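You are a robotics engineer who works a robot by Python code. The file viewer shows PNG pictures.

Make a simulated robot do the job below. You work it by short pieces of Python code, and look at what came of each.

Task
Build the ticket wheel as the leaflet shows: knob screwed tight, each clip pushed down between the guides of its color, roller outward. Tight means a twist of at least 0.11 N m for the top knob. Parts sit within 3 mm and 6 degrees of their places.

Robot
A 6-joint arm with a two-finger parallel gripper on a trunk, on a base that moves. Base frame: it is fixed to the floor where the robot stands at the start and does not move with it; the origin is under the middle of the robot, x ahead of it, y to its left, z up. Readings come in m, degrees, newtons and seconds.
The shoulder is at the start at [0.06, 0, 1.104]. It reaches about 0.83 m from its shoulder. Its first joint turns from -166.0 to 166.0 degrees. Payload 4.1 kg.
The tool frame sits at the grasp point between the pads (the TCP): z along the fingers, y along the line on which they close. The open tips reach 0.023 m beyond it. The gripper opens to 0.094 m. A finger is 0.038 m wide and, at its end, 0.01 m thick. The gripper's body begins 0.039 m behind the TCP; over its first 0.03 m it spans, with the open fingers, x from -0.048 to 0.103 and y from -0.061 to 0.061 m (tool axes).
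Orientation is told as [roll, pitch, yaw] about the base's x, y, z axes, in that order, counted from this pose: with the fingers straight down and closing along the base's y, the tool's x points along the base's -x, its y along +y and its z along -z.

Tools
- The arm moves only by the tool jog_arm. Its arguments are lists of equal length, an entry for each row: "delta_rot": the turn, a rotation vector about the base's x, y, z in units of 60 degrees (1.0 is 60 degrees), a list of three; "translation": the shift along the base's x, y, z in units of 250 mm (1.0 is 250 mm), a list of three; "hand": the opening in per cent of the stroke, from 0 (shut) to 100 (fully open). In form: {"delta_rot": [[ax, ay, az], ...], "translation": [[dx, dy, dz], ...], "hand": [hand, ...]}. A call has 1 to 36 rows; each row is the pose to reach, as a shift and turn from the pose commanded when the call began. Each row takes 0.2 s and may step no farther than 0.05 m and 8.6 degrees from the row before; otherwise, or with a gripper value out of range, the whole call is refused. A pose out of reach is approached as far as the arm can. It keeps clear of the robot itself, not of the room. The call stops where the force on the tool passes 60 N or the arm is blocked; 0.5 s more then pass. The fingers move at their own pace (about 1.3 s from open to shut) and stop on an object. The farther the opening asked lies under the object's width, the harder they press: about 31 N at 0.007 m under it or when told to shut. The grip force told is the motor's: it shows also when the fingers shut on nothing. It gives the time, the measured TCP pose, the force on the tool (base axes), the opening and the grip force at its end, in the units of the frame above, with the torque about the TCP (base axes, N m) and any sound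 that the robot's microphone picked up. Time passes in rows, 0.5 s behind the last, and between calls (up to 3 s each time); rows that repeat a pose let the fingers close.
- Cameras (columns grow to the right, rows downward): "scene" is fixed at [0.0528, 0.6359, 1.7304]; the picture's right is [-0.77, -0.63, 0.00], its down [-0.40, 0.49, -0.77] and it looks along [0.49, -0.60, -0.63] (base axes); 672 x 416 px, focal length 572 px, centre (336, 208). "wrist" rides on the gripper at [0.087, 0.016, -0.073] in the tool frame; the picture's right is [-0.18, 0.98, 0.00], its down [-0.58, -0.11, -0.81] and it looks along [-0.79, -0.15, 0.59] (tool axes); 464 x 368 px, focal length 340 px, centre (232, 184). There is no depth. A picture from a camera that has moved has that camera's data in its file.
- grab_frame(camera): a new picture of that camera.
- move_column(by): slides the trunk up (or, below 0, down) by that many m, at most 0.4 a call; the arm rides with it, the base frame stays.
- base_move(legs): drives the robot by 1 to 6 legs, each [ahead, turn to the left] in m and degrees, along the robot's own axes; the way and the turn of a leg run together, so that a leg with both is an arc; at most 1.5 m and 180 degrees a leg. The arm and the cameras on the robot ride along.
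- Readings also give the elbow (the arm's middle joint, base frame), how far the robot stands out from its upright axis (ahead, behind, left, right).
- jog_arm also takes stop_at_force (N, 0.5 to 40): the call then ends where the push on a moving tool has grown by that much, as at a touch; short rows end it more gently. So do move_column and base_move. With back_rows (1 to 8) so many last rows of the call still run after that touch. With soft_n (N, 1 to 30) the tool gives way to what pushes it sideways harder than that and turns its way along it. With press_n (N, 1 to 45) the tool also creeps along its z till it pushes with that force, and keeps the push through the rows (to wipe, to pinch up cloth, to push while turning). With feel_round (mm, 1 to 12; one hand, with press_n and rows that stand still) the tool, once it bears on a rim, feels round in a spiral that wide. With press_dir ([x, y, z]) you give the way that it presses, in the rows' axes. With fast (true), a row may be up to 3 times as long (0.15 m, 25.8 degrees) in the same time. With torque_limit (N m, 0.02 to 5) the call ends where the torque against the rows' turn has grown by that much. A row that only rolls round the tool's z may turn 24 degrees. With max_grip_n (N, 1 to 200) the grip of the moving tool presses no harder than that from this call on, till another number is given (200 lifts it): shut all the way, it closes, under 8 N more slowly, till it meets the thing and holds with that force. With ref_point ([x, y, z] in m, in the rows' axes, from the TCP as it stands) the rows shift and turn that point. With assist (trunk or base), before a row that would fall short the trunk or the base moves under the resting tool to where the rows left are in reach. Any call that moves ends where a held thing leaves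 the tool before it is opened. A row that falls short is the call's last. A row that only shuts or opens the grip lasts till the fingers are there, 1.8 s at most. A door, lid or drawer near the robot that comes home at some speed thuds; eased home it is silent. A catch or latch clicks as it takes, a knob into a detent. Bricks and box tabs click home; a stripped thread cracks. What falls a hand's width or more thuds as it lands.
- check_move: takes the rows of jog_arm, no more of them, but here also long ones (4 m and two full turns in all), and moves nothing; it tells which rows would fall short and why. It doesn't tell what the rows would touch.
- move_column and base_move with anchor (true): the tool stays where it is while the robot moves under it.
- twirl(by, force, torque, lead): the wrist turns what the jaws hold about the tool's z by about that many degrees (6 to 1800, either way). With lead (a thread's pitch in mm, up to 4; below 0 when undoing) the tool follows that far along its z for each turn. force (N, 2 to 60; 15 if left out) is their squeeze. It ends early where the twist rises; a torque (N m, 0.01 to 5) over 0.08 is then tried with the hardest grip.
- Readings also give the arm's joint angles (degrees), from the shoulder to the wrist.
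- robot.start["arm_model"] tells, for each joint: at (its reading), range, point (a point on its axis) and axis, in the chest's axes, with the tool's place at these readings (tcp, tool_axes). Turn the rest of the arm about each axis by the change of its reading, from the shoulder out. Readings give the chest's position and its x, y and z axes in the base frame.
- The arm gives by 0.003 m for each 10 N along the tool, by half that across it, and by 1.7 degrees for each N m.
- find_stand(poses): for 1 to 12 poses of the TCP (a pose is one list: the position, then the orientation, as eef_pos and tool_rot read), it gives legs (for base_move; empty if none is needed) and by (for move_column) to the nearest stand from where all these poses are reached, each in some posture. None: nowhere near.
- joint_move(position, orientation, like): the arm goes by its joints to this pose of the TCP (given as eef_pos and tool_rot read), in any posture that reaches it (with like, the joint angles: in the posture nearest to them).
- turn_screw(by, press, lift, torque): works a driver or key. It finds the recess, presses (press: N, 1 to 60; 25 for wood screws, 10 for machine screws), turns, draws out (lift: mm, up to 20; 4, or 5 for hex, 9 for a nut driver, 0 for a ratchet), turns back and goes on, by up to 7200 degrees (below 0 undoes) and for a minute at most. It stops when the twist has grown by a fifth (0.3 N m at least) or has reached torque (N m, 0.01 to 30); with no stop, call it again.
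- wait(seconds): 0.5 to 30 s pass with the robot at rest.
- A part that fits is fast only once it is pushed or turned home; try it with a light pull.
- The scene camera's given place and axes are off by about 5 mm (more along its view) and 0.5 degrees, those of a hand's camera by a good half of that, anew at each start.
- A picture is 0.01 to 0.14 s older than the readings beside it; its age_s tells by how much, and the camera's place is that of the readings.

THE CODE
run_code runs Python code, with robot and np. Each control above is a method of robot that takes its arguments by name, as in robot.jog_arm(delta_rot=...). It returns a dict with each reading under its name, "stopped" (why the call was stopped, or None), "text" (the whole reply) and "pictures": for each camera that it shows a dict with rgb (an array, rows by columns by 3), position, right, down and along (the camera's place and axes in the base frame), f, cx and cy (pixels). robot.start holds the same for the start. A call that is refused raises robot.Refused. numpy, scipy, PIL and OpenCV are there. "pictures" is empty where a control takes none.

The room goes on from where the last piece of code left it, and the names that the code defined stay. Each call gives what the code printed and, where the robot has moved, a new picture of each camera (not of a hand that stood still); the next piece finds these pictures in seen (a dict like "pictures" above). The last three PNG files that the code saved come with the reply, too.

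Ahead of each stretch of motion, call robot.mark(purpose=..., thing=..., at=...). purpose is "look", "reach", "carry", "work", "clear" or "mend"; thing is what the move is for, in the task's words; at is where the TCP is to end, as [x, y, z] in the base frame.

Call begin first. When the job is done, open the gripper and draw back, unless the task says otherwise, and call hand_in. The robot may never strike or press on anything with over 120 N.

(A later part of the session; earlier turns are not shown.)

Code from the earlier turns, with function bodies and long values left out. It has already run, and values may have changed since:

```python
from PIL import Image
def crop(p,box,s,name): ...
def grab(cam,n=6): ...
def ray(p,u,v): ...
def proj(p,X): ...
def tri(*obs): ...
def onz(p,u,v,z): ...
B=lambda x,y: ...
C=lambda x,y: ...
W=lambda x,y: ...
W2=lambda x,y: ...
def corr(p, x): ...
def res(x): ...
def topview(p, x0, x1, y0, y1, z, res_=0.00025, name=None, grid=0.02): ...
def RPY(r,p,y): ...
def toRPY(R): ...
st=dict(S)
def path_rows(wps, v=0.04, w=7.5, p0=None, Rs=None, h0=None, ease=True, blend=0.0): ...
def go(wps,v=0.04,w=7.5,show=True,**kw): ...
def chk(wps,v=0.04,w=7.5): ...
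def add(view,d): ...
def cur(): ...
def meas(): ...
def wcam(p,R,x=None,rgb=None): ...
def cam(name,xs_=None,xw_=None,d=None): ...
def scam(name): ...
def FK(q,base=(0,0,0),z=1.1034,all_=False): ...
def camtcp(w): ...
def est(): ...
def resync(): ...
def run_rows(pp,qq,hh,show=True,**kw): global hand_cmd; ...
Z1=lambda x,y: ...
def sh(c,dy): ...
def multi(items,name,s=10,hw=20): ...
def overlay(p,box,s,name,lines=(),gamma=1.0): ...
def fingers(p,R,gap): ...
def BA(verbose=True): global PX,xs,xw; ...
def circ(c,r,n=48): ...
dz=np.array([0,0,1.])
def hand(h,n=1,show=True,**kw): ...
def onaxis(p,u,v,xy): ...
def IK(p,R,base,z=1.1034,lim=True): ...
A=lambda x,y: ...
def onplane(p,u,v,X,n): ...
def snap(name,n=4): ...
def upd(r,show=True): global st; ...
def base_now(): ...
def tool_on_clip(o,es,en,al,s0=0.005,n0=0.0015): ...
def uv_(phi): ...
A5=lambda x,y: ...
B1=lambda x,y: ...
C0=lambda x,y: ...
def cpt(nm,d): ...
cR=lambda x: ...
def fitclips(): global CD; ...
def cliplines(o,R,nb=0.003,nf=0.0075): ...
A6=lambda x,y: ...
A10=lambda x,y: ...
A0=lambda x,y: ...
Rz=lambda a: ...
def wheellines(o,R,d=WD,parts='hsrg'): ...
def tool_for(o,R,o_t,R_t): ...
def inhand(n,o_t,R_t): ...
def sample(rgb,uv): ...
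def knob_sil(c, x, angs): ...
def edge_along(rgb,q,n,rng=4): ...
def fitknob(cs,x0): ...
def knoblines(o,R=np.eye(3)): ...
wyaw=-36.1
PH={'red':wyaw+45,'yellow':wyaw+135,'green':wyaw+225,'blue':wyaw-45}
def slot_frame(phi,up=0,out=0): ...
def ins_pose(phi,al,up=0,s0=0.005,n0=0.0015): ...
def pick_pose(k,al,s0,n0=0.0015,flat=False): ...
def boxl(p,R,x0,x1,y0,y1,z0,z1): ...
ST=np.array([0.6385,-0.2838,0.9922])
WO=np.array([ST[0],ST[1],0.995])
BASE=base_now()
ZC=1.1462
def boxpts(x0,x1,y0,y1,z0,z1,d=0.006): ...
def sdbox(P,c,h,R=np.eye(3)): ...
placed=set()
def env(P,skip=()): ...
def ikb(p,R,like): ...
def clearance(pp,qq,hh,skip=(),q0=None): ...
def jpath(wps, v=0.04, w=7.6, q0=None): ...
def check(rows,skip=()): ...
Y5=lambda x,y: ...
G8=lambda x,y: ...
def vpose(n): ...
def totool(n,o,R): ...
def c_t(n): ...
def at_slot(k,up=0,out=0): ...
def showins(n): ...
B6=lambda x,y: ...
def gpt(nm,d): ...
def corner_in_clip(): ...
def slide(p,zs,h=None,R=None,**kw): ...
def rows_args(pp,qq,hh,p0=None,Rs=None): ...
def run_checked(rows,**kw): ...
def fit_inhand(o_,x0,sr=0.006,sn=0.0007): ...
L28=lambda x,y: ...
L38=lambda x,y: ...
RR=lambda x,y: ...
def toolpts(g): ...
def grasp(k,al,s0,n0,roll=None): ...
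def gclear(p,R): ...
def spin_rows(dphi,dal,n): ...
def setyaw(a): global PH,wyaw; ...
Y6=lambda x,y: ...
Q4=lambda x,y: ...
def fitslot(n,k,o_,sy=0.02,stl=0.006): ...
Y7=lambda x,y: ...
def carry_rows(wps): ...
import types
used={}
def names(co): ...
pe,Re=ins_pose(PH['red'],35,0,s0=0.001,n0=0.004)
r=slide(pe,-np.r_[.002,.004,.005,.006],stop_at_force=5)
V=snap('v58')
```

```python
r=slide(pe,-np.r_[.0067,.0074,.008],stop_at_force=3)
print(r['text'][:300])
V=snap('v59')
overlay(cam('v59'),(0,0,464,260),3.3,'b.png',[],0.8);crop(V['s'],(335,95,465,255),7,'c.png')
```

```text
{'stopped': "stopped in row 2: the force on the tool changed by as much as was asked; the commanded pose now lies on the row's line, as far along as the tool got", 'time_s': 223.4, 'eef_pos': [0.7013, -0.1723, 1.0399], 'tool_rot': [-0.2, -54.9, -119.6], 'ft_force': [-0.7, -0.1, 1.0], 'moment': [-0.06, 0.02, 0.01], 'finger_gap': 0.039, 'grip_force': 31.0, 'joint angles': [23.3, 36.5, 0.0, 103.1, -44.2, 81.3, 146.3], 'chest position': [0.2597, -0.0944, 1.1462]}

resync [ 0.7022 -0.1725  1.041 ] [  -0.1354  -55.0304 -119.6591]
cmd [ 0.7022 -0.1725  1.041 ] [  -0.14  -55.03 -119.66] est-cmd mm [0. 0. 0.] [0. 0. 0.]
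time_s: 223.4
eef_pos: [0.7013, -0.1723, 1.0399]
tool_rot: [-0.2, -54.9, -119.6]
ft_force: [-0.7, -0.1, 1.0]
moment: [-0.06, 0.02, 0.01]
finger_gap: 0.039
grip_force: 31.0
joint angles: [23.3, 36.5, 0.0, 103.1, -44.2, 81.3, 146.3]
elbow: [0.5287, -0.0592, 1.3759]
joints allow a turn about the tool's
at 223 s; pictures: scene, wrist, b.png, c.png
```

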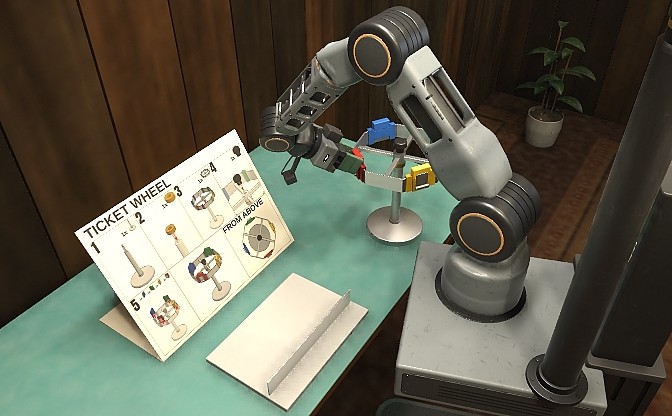

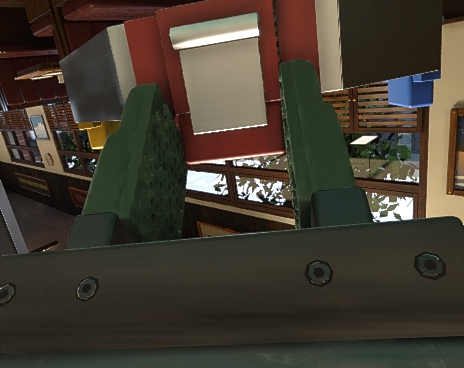

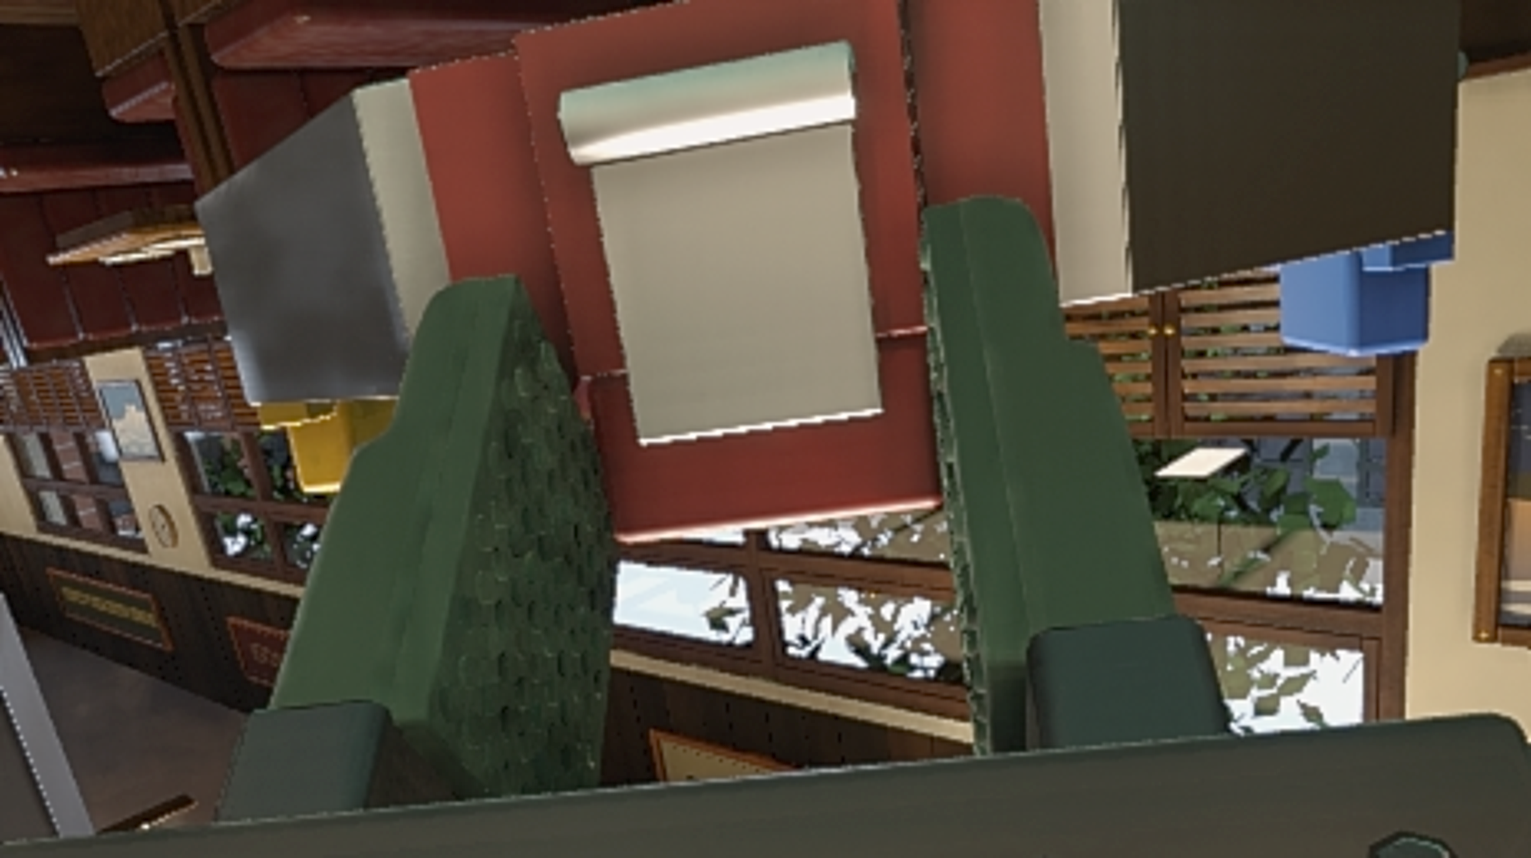

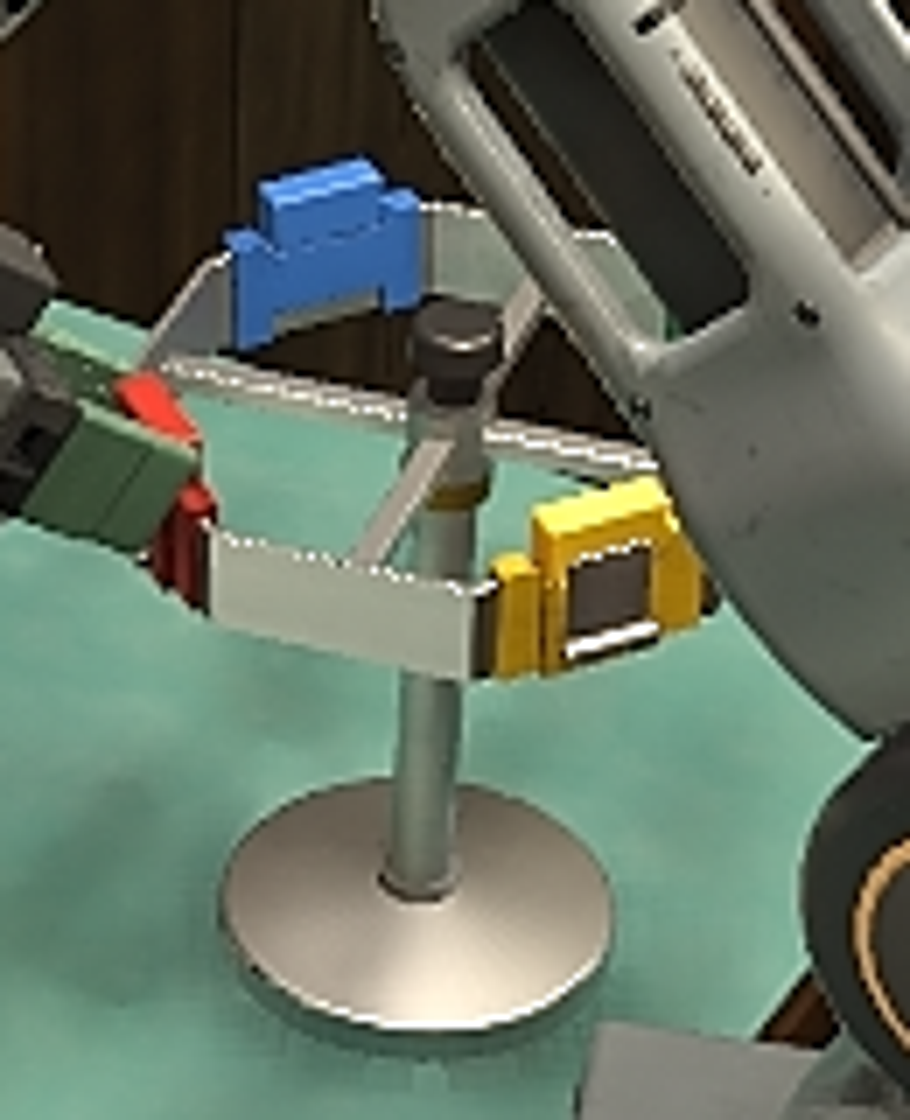

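```python
placed.add('red')
sc=np.array([0.0528,0.6359,1.7304])
tg=np.array([np.r_[ST[:2]+0.112*np.array([np.cos(a),np.sin(a)]),z] for a in np.linspace(0,2*np.pi,16,endpoint=False) for z in (0.992,1.052)])
def occl(p,R):
    qs=[q for q in IK(p,R,BASE,ZC) if q[5]>0]
    if not qs: return None
    q=qs[0];J=FK(q,BASE,ZC,True)[2];t=np.linspace(0,1,12)[:,None]
    A=np.vstack([J[1]+t*(J[3]-J[1]),J[3]+t*(J[5]-J[3]),J[5]+t*(p-J[5])]);rad=np.r_[np.full(12,0.062),np.linspace(0.055,0.04,12),np.full(12,0.045)]
    d=tg-sc;d/=np.linalg.norm(d,axis=1)[:,None]
    return (np.linalg.norm(np.cross((A-sc)[:,None],d[None]),axis=2)-rad[:,None]).min().round(3),q.round()
for pt in [(0.70,-0.13,1.17),(0.68,-0.12,1.2),(0.66,-0.12,1.2),(0.66,-0.12,1.24),(0.63,-0.12,1.22),(0.68,-0.15,1.25),(0.62,-0.1,1.25),(0.65,-0.15,1.22)]:
    print(pt,occl(np.array(pt),Re))
```

```text
(0.7, -0.13, 1.17) (np.float64(-0.043), array([ 18.,  23.,   0.,  98., -41.,  97., 137.]))
(0.68, -0.12, 1.2) (np.float64(-0.033), array([ 16.,  18.,   0., 101., -40., 100., 136.]))
(0.66, -0.12, 1.2) (np.float64(-0.025), array([ 16.,  15.,   0., 105., -40., 100., 138.]))
(0.66, -0.12, 1.24) (np.float64(-0.02), array([ 16.,  12.,   0., 101., -41., 104., 133.]))
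(0.63, -0.12, 1.22) (np.float64(-0.011), array([ 15.,   8.,   0., 110., -39., 101., 137.]))
(0.68, -0.15, 1.25) (np.float64(-0.023), array([ 20.,  15.,   0.,  97., -43., 104., 129.]))
(0.62, -0.1, 1.25) (np.float64(-0.005), array([ 12.,   6.,   0., 108., -38., 107., 136.]))
(0.65, -0.15, 1.22) (np.float64(-0.016), array([ 20.,  11.,   0., 107., -42.,  99., 133.]))
at 223 s; pictures: none, as the robot has not moved
```

```python
end=np.array([0.62,-0.10,1.23])
robot.mark(purpose='clear',thing='red clip',at=end.tolist())
p,R=cur()
r=slide(p,[0.002,0.0045,0.0045],h=[30,56,56])
assert st['finger_gap']>0.048
V=snap('v60')
p,R=cur();u=Rz(PH['red'])@[1,0,0]
rows=path_rows([(p+0.012*u+0.014*dz,R,60),(p+0.03*u+0.06*dz,R,75),(end,R,100)],0.035,7.5)
clearance(rows[0][2:],rows[1][2:],rows[2][2:])
r=run_checked(rows)
V=snap('v61',8)
overlay(cam('v60'),(0,0,464,260),3.3,'a.png',cliplines(*slot_frame(PH['red'])),0.8)
crop(V['s'],(335,95,465,255),7,'b.png')
overlay(scam('v61'),(335,95,465,210),9,'c.png',sum([cliplines(*slot_frame(PH[k]))[:4] for k in PH],[]),0.8)
```

```text
{'stopped': None, 'time_s': 224.3, 'eef_pos': [0.7036, -0.1718, 1.0461], 'tool_rot': [0.2, -54.5, -119.8], 'ft_force': [0.8, -0.8, 0.2], 'moment': [-0.01, 0.02, 0.02], 'finger_gap': 0.0529, 'grip_force': 0.1, 'joint angles': [23.3, 35.8, 0.0, 103.2, -44.0, 81.3, 146.0], 'chest position': [0.2599, -0.0944, 1.1462]}
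cmd [ 0.7022 -0.1725  1.0455] [  -0.14  -55.03 -119.66] est-cmd mm [0.9 0.8 0.4] [ 0.24 -0.43 -0.02]
6 rows; clear mm {'cred': (58, 0)}
 q min [ 12.   7.   0.  97. -44.  81. 138.] max [ 23.  36.   0. 110. -38. 104. 146.] step [ 4.  6.  0.  6.  3. 10.  6.] end [ 12.   7.   0. 110. -38. 104. 138.]
every row is in reach
{'stopped': None, 'time_s': 226.3, 'eef_pos': [0.6196, -0.0983, 1.2323], 'tool_rot': [0.1, -54.8, -119.8], 'ft_force': [0.1, -0.5, -0.3], 'moment': [0.01, 0.01, 0.0], 'finger_gap': 0.0915, 'grip_force': 0.0, 'joint angles': [12.0, 6.5, 0.0, 110.2, -37.5, 104.1, 138.3], 'chest position': [0.2596, -0.0944, 1.1462]}
cmd [ 0.62 -0.1   1.23] [  -0.14  -55.03 -119.66] est-cmd mm [-0.2  0.6  1.5] [ 0.1  -0.22  0.01]
at 226 s; pictures: scene, wrist, a.png, b.png, c.png
```

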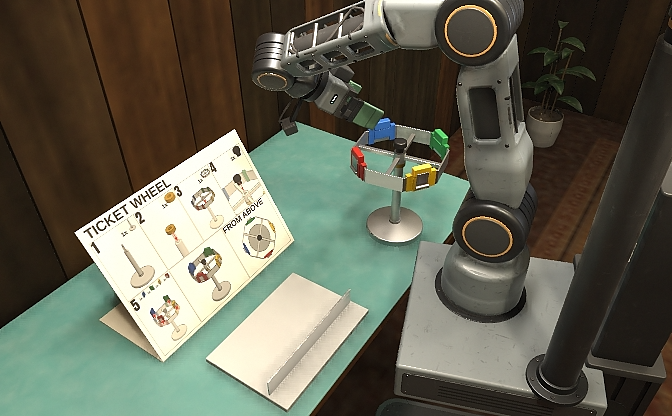

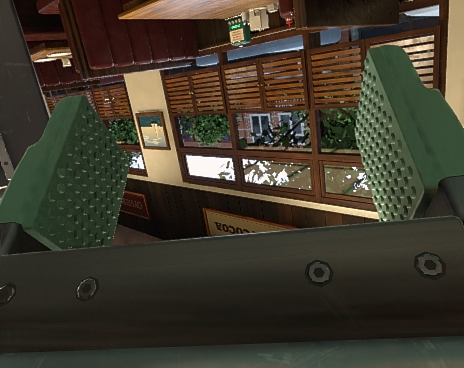

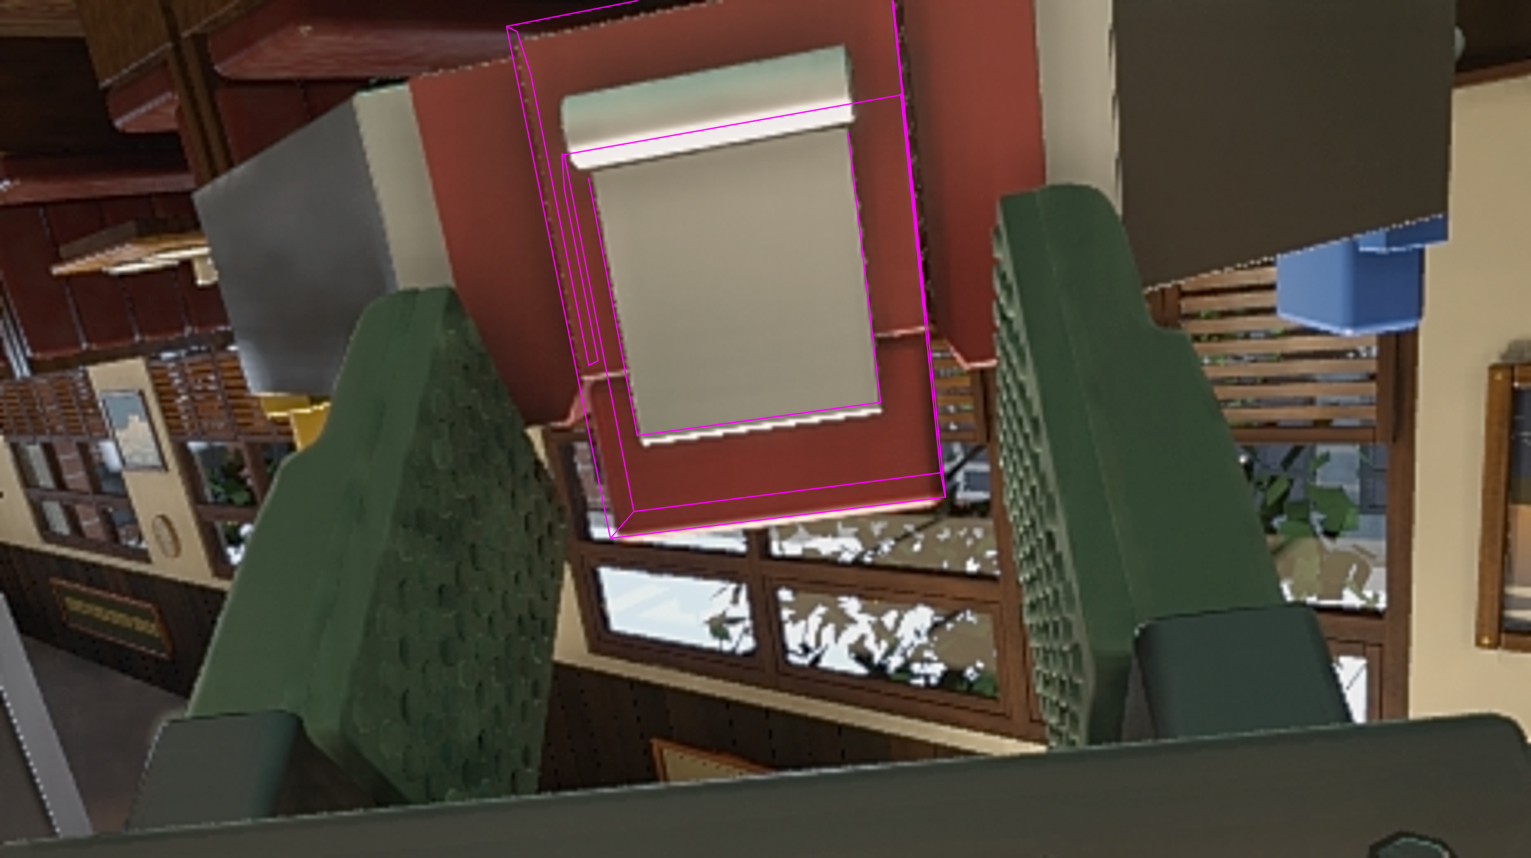

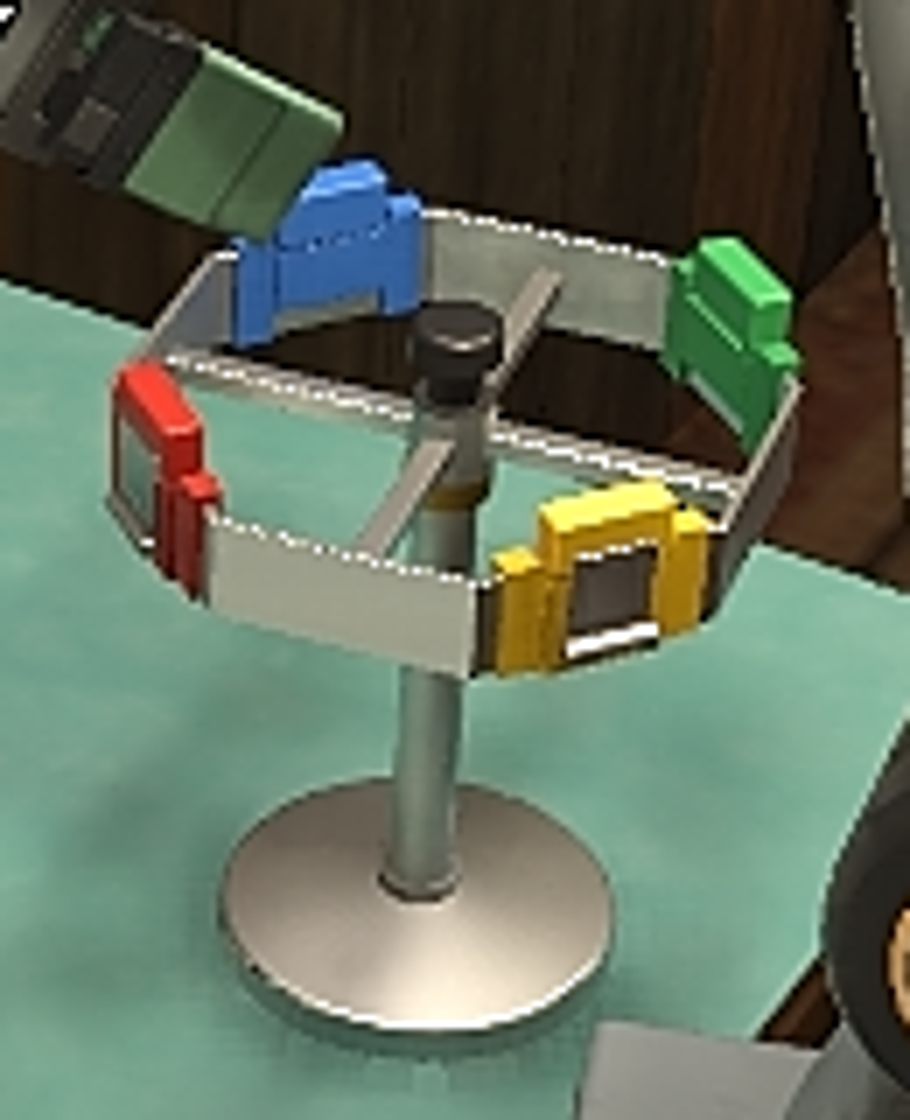

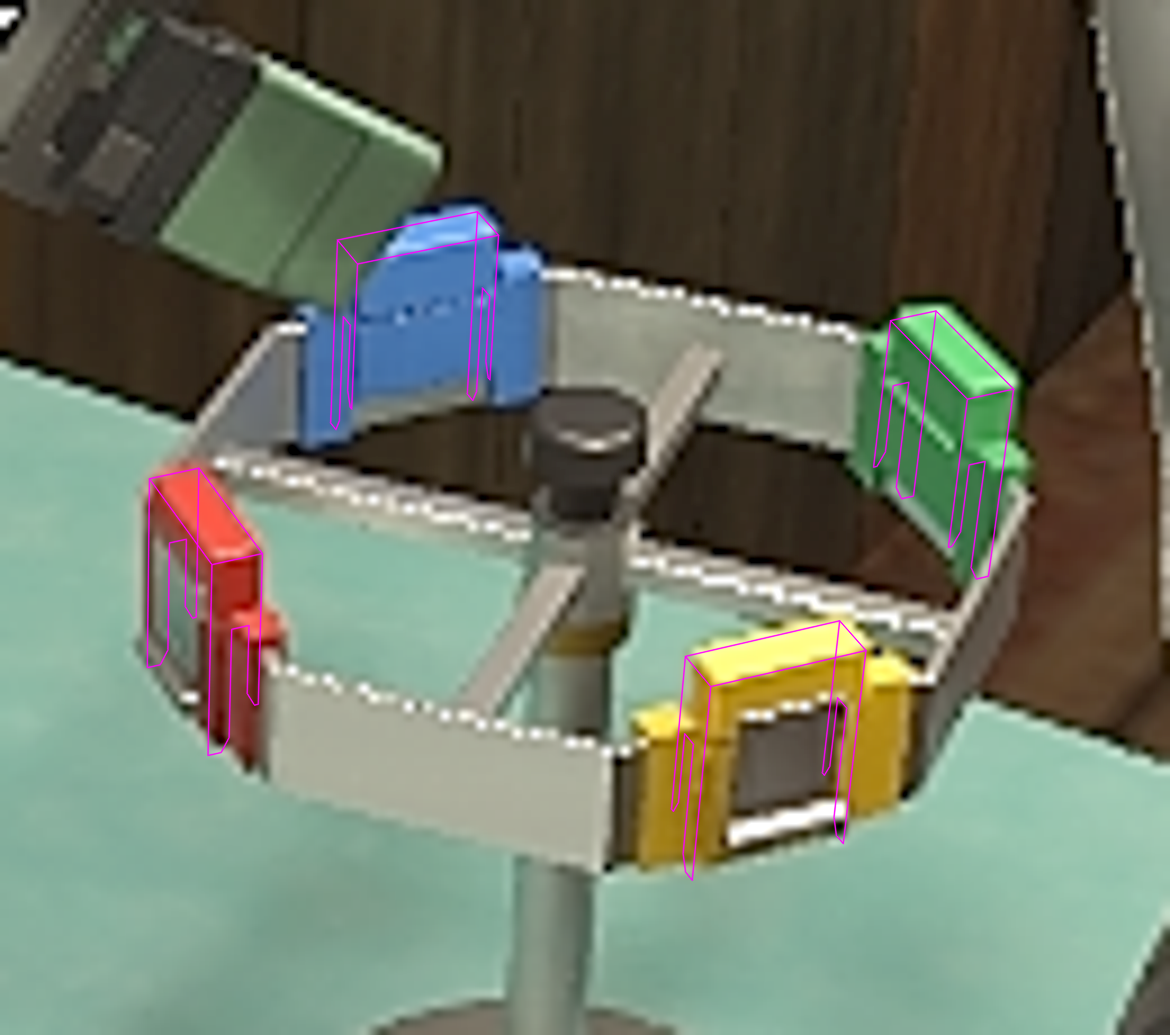

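```python
crop(V['s'],(70,120,305,370),5,'a.png')
a_=robot.start['pictures']['scene']['rgb'];b_=V['s']['rgb']
Image.fromarray(np.vstack([a_,b_])).resize((1075,1331),Image.BICUBIC).save('b.png')
```

```text
at 226 s; pictures: a.png, b.png
```

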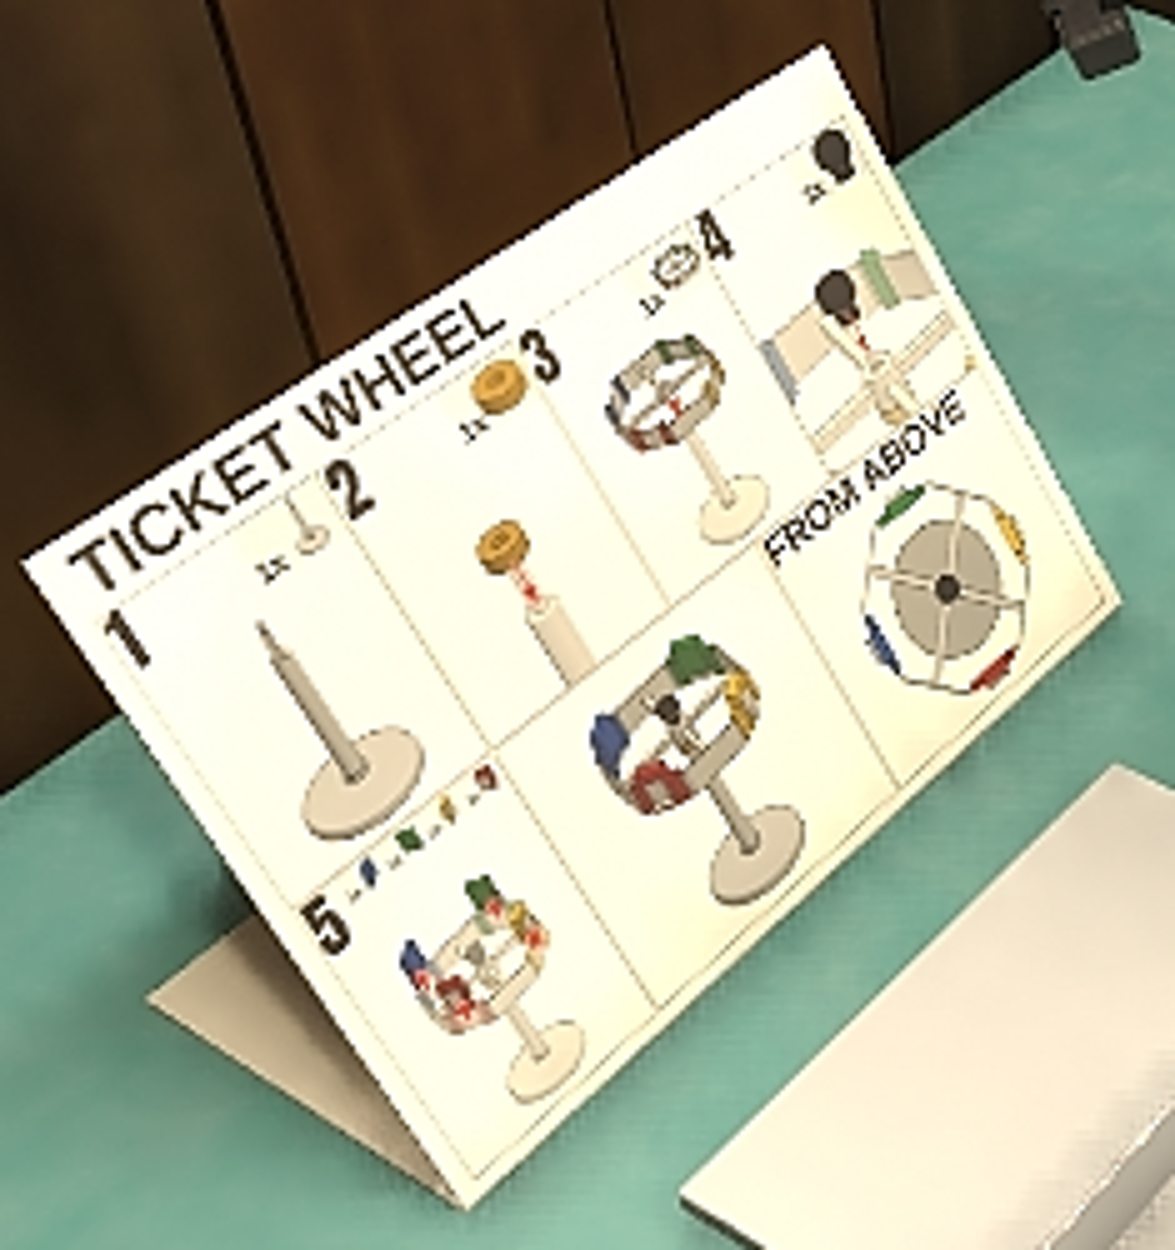

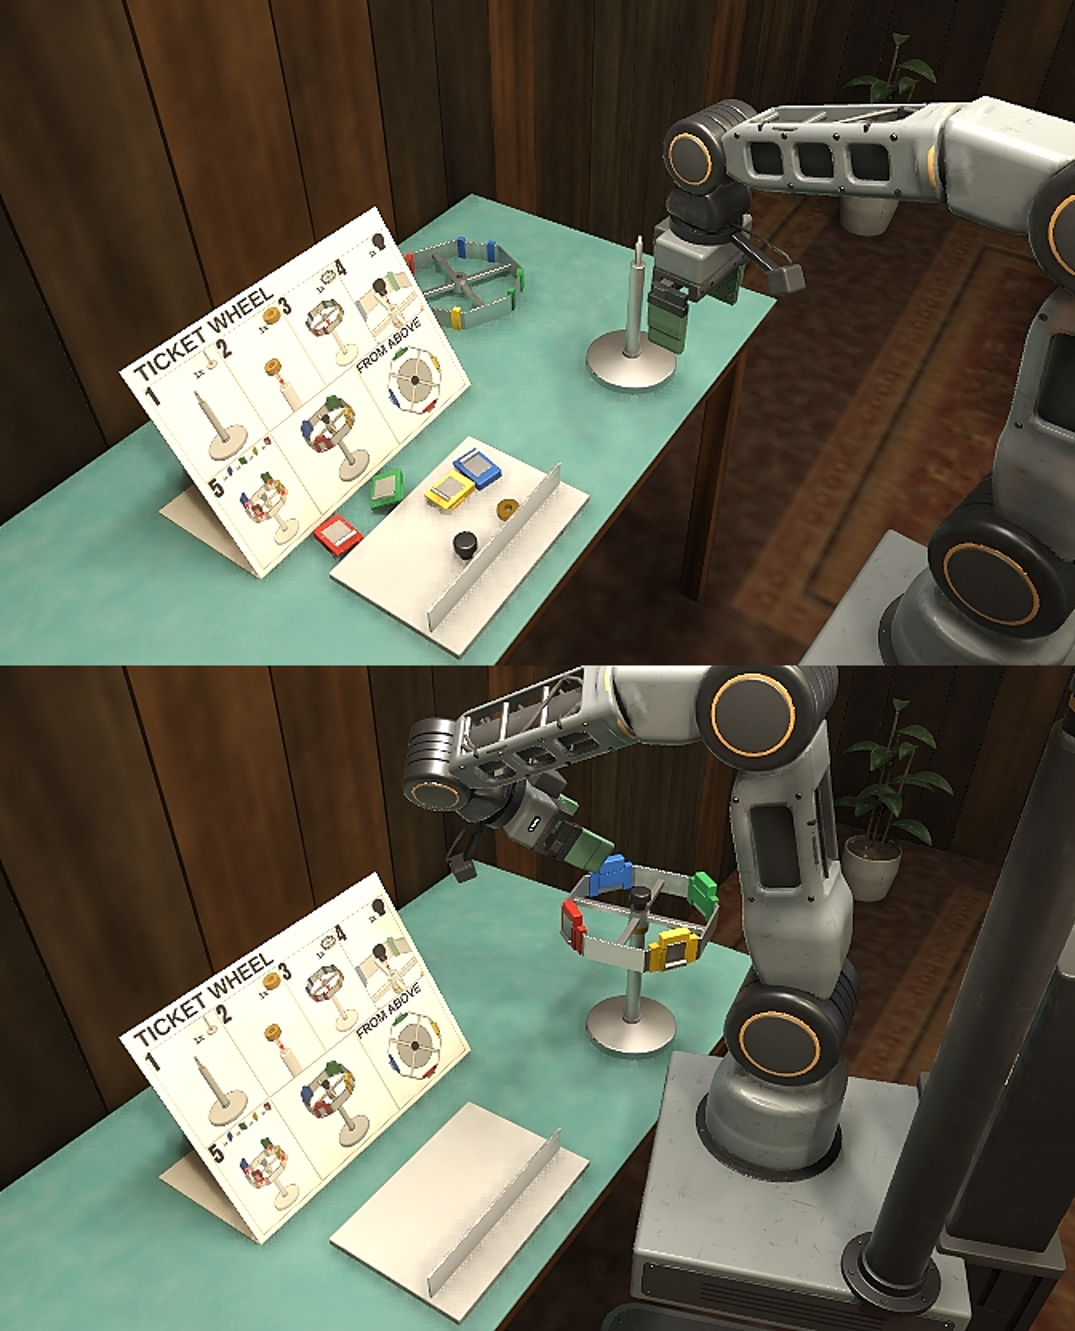

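Request:
hand_in()

```text
Handed in.
```

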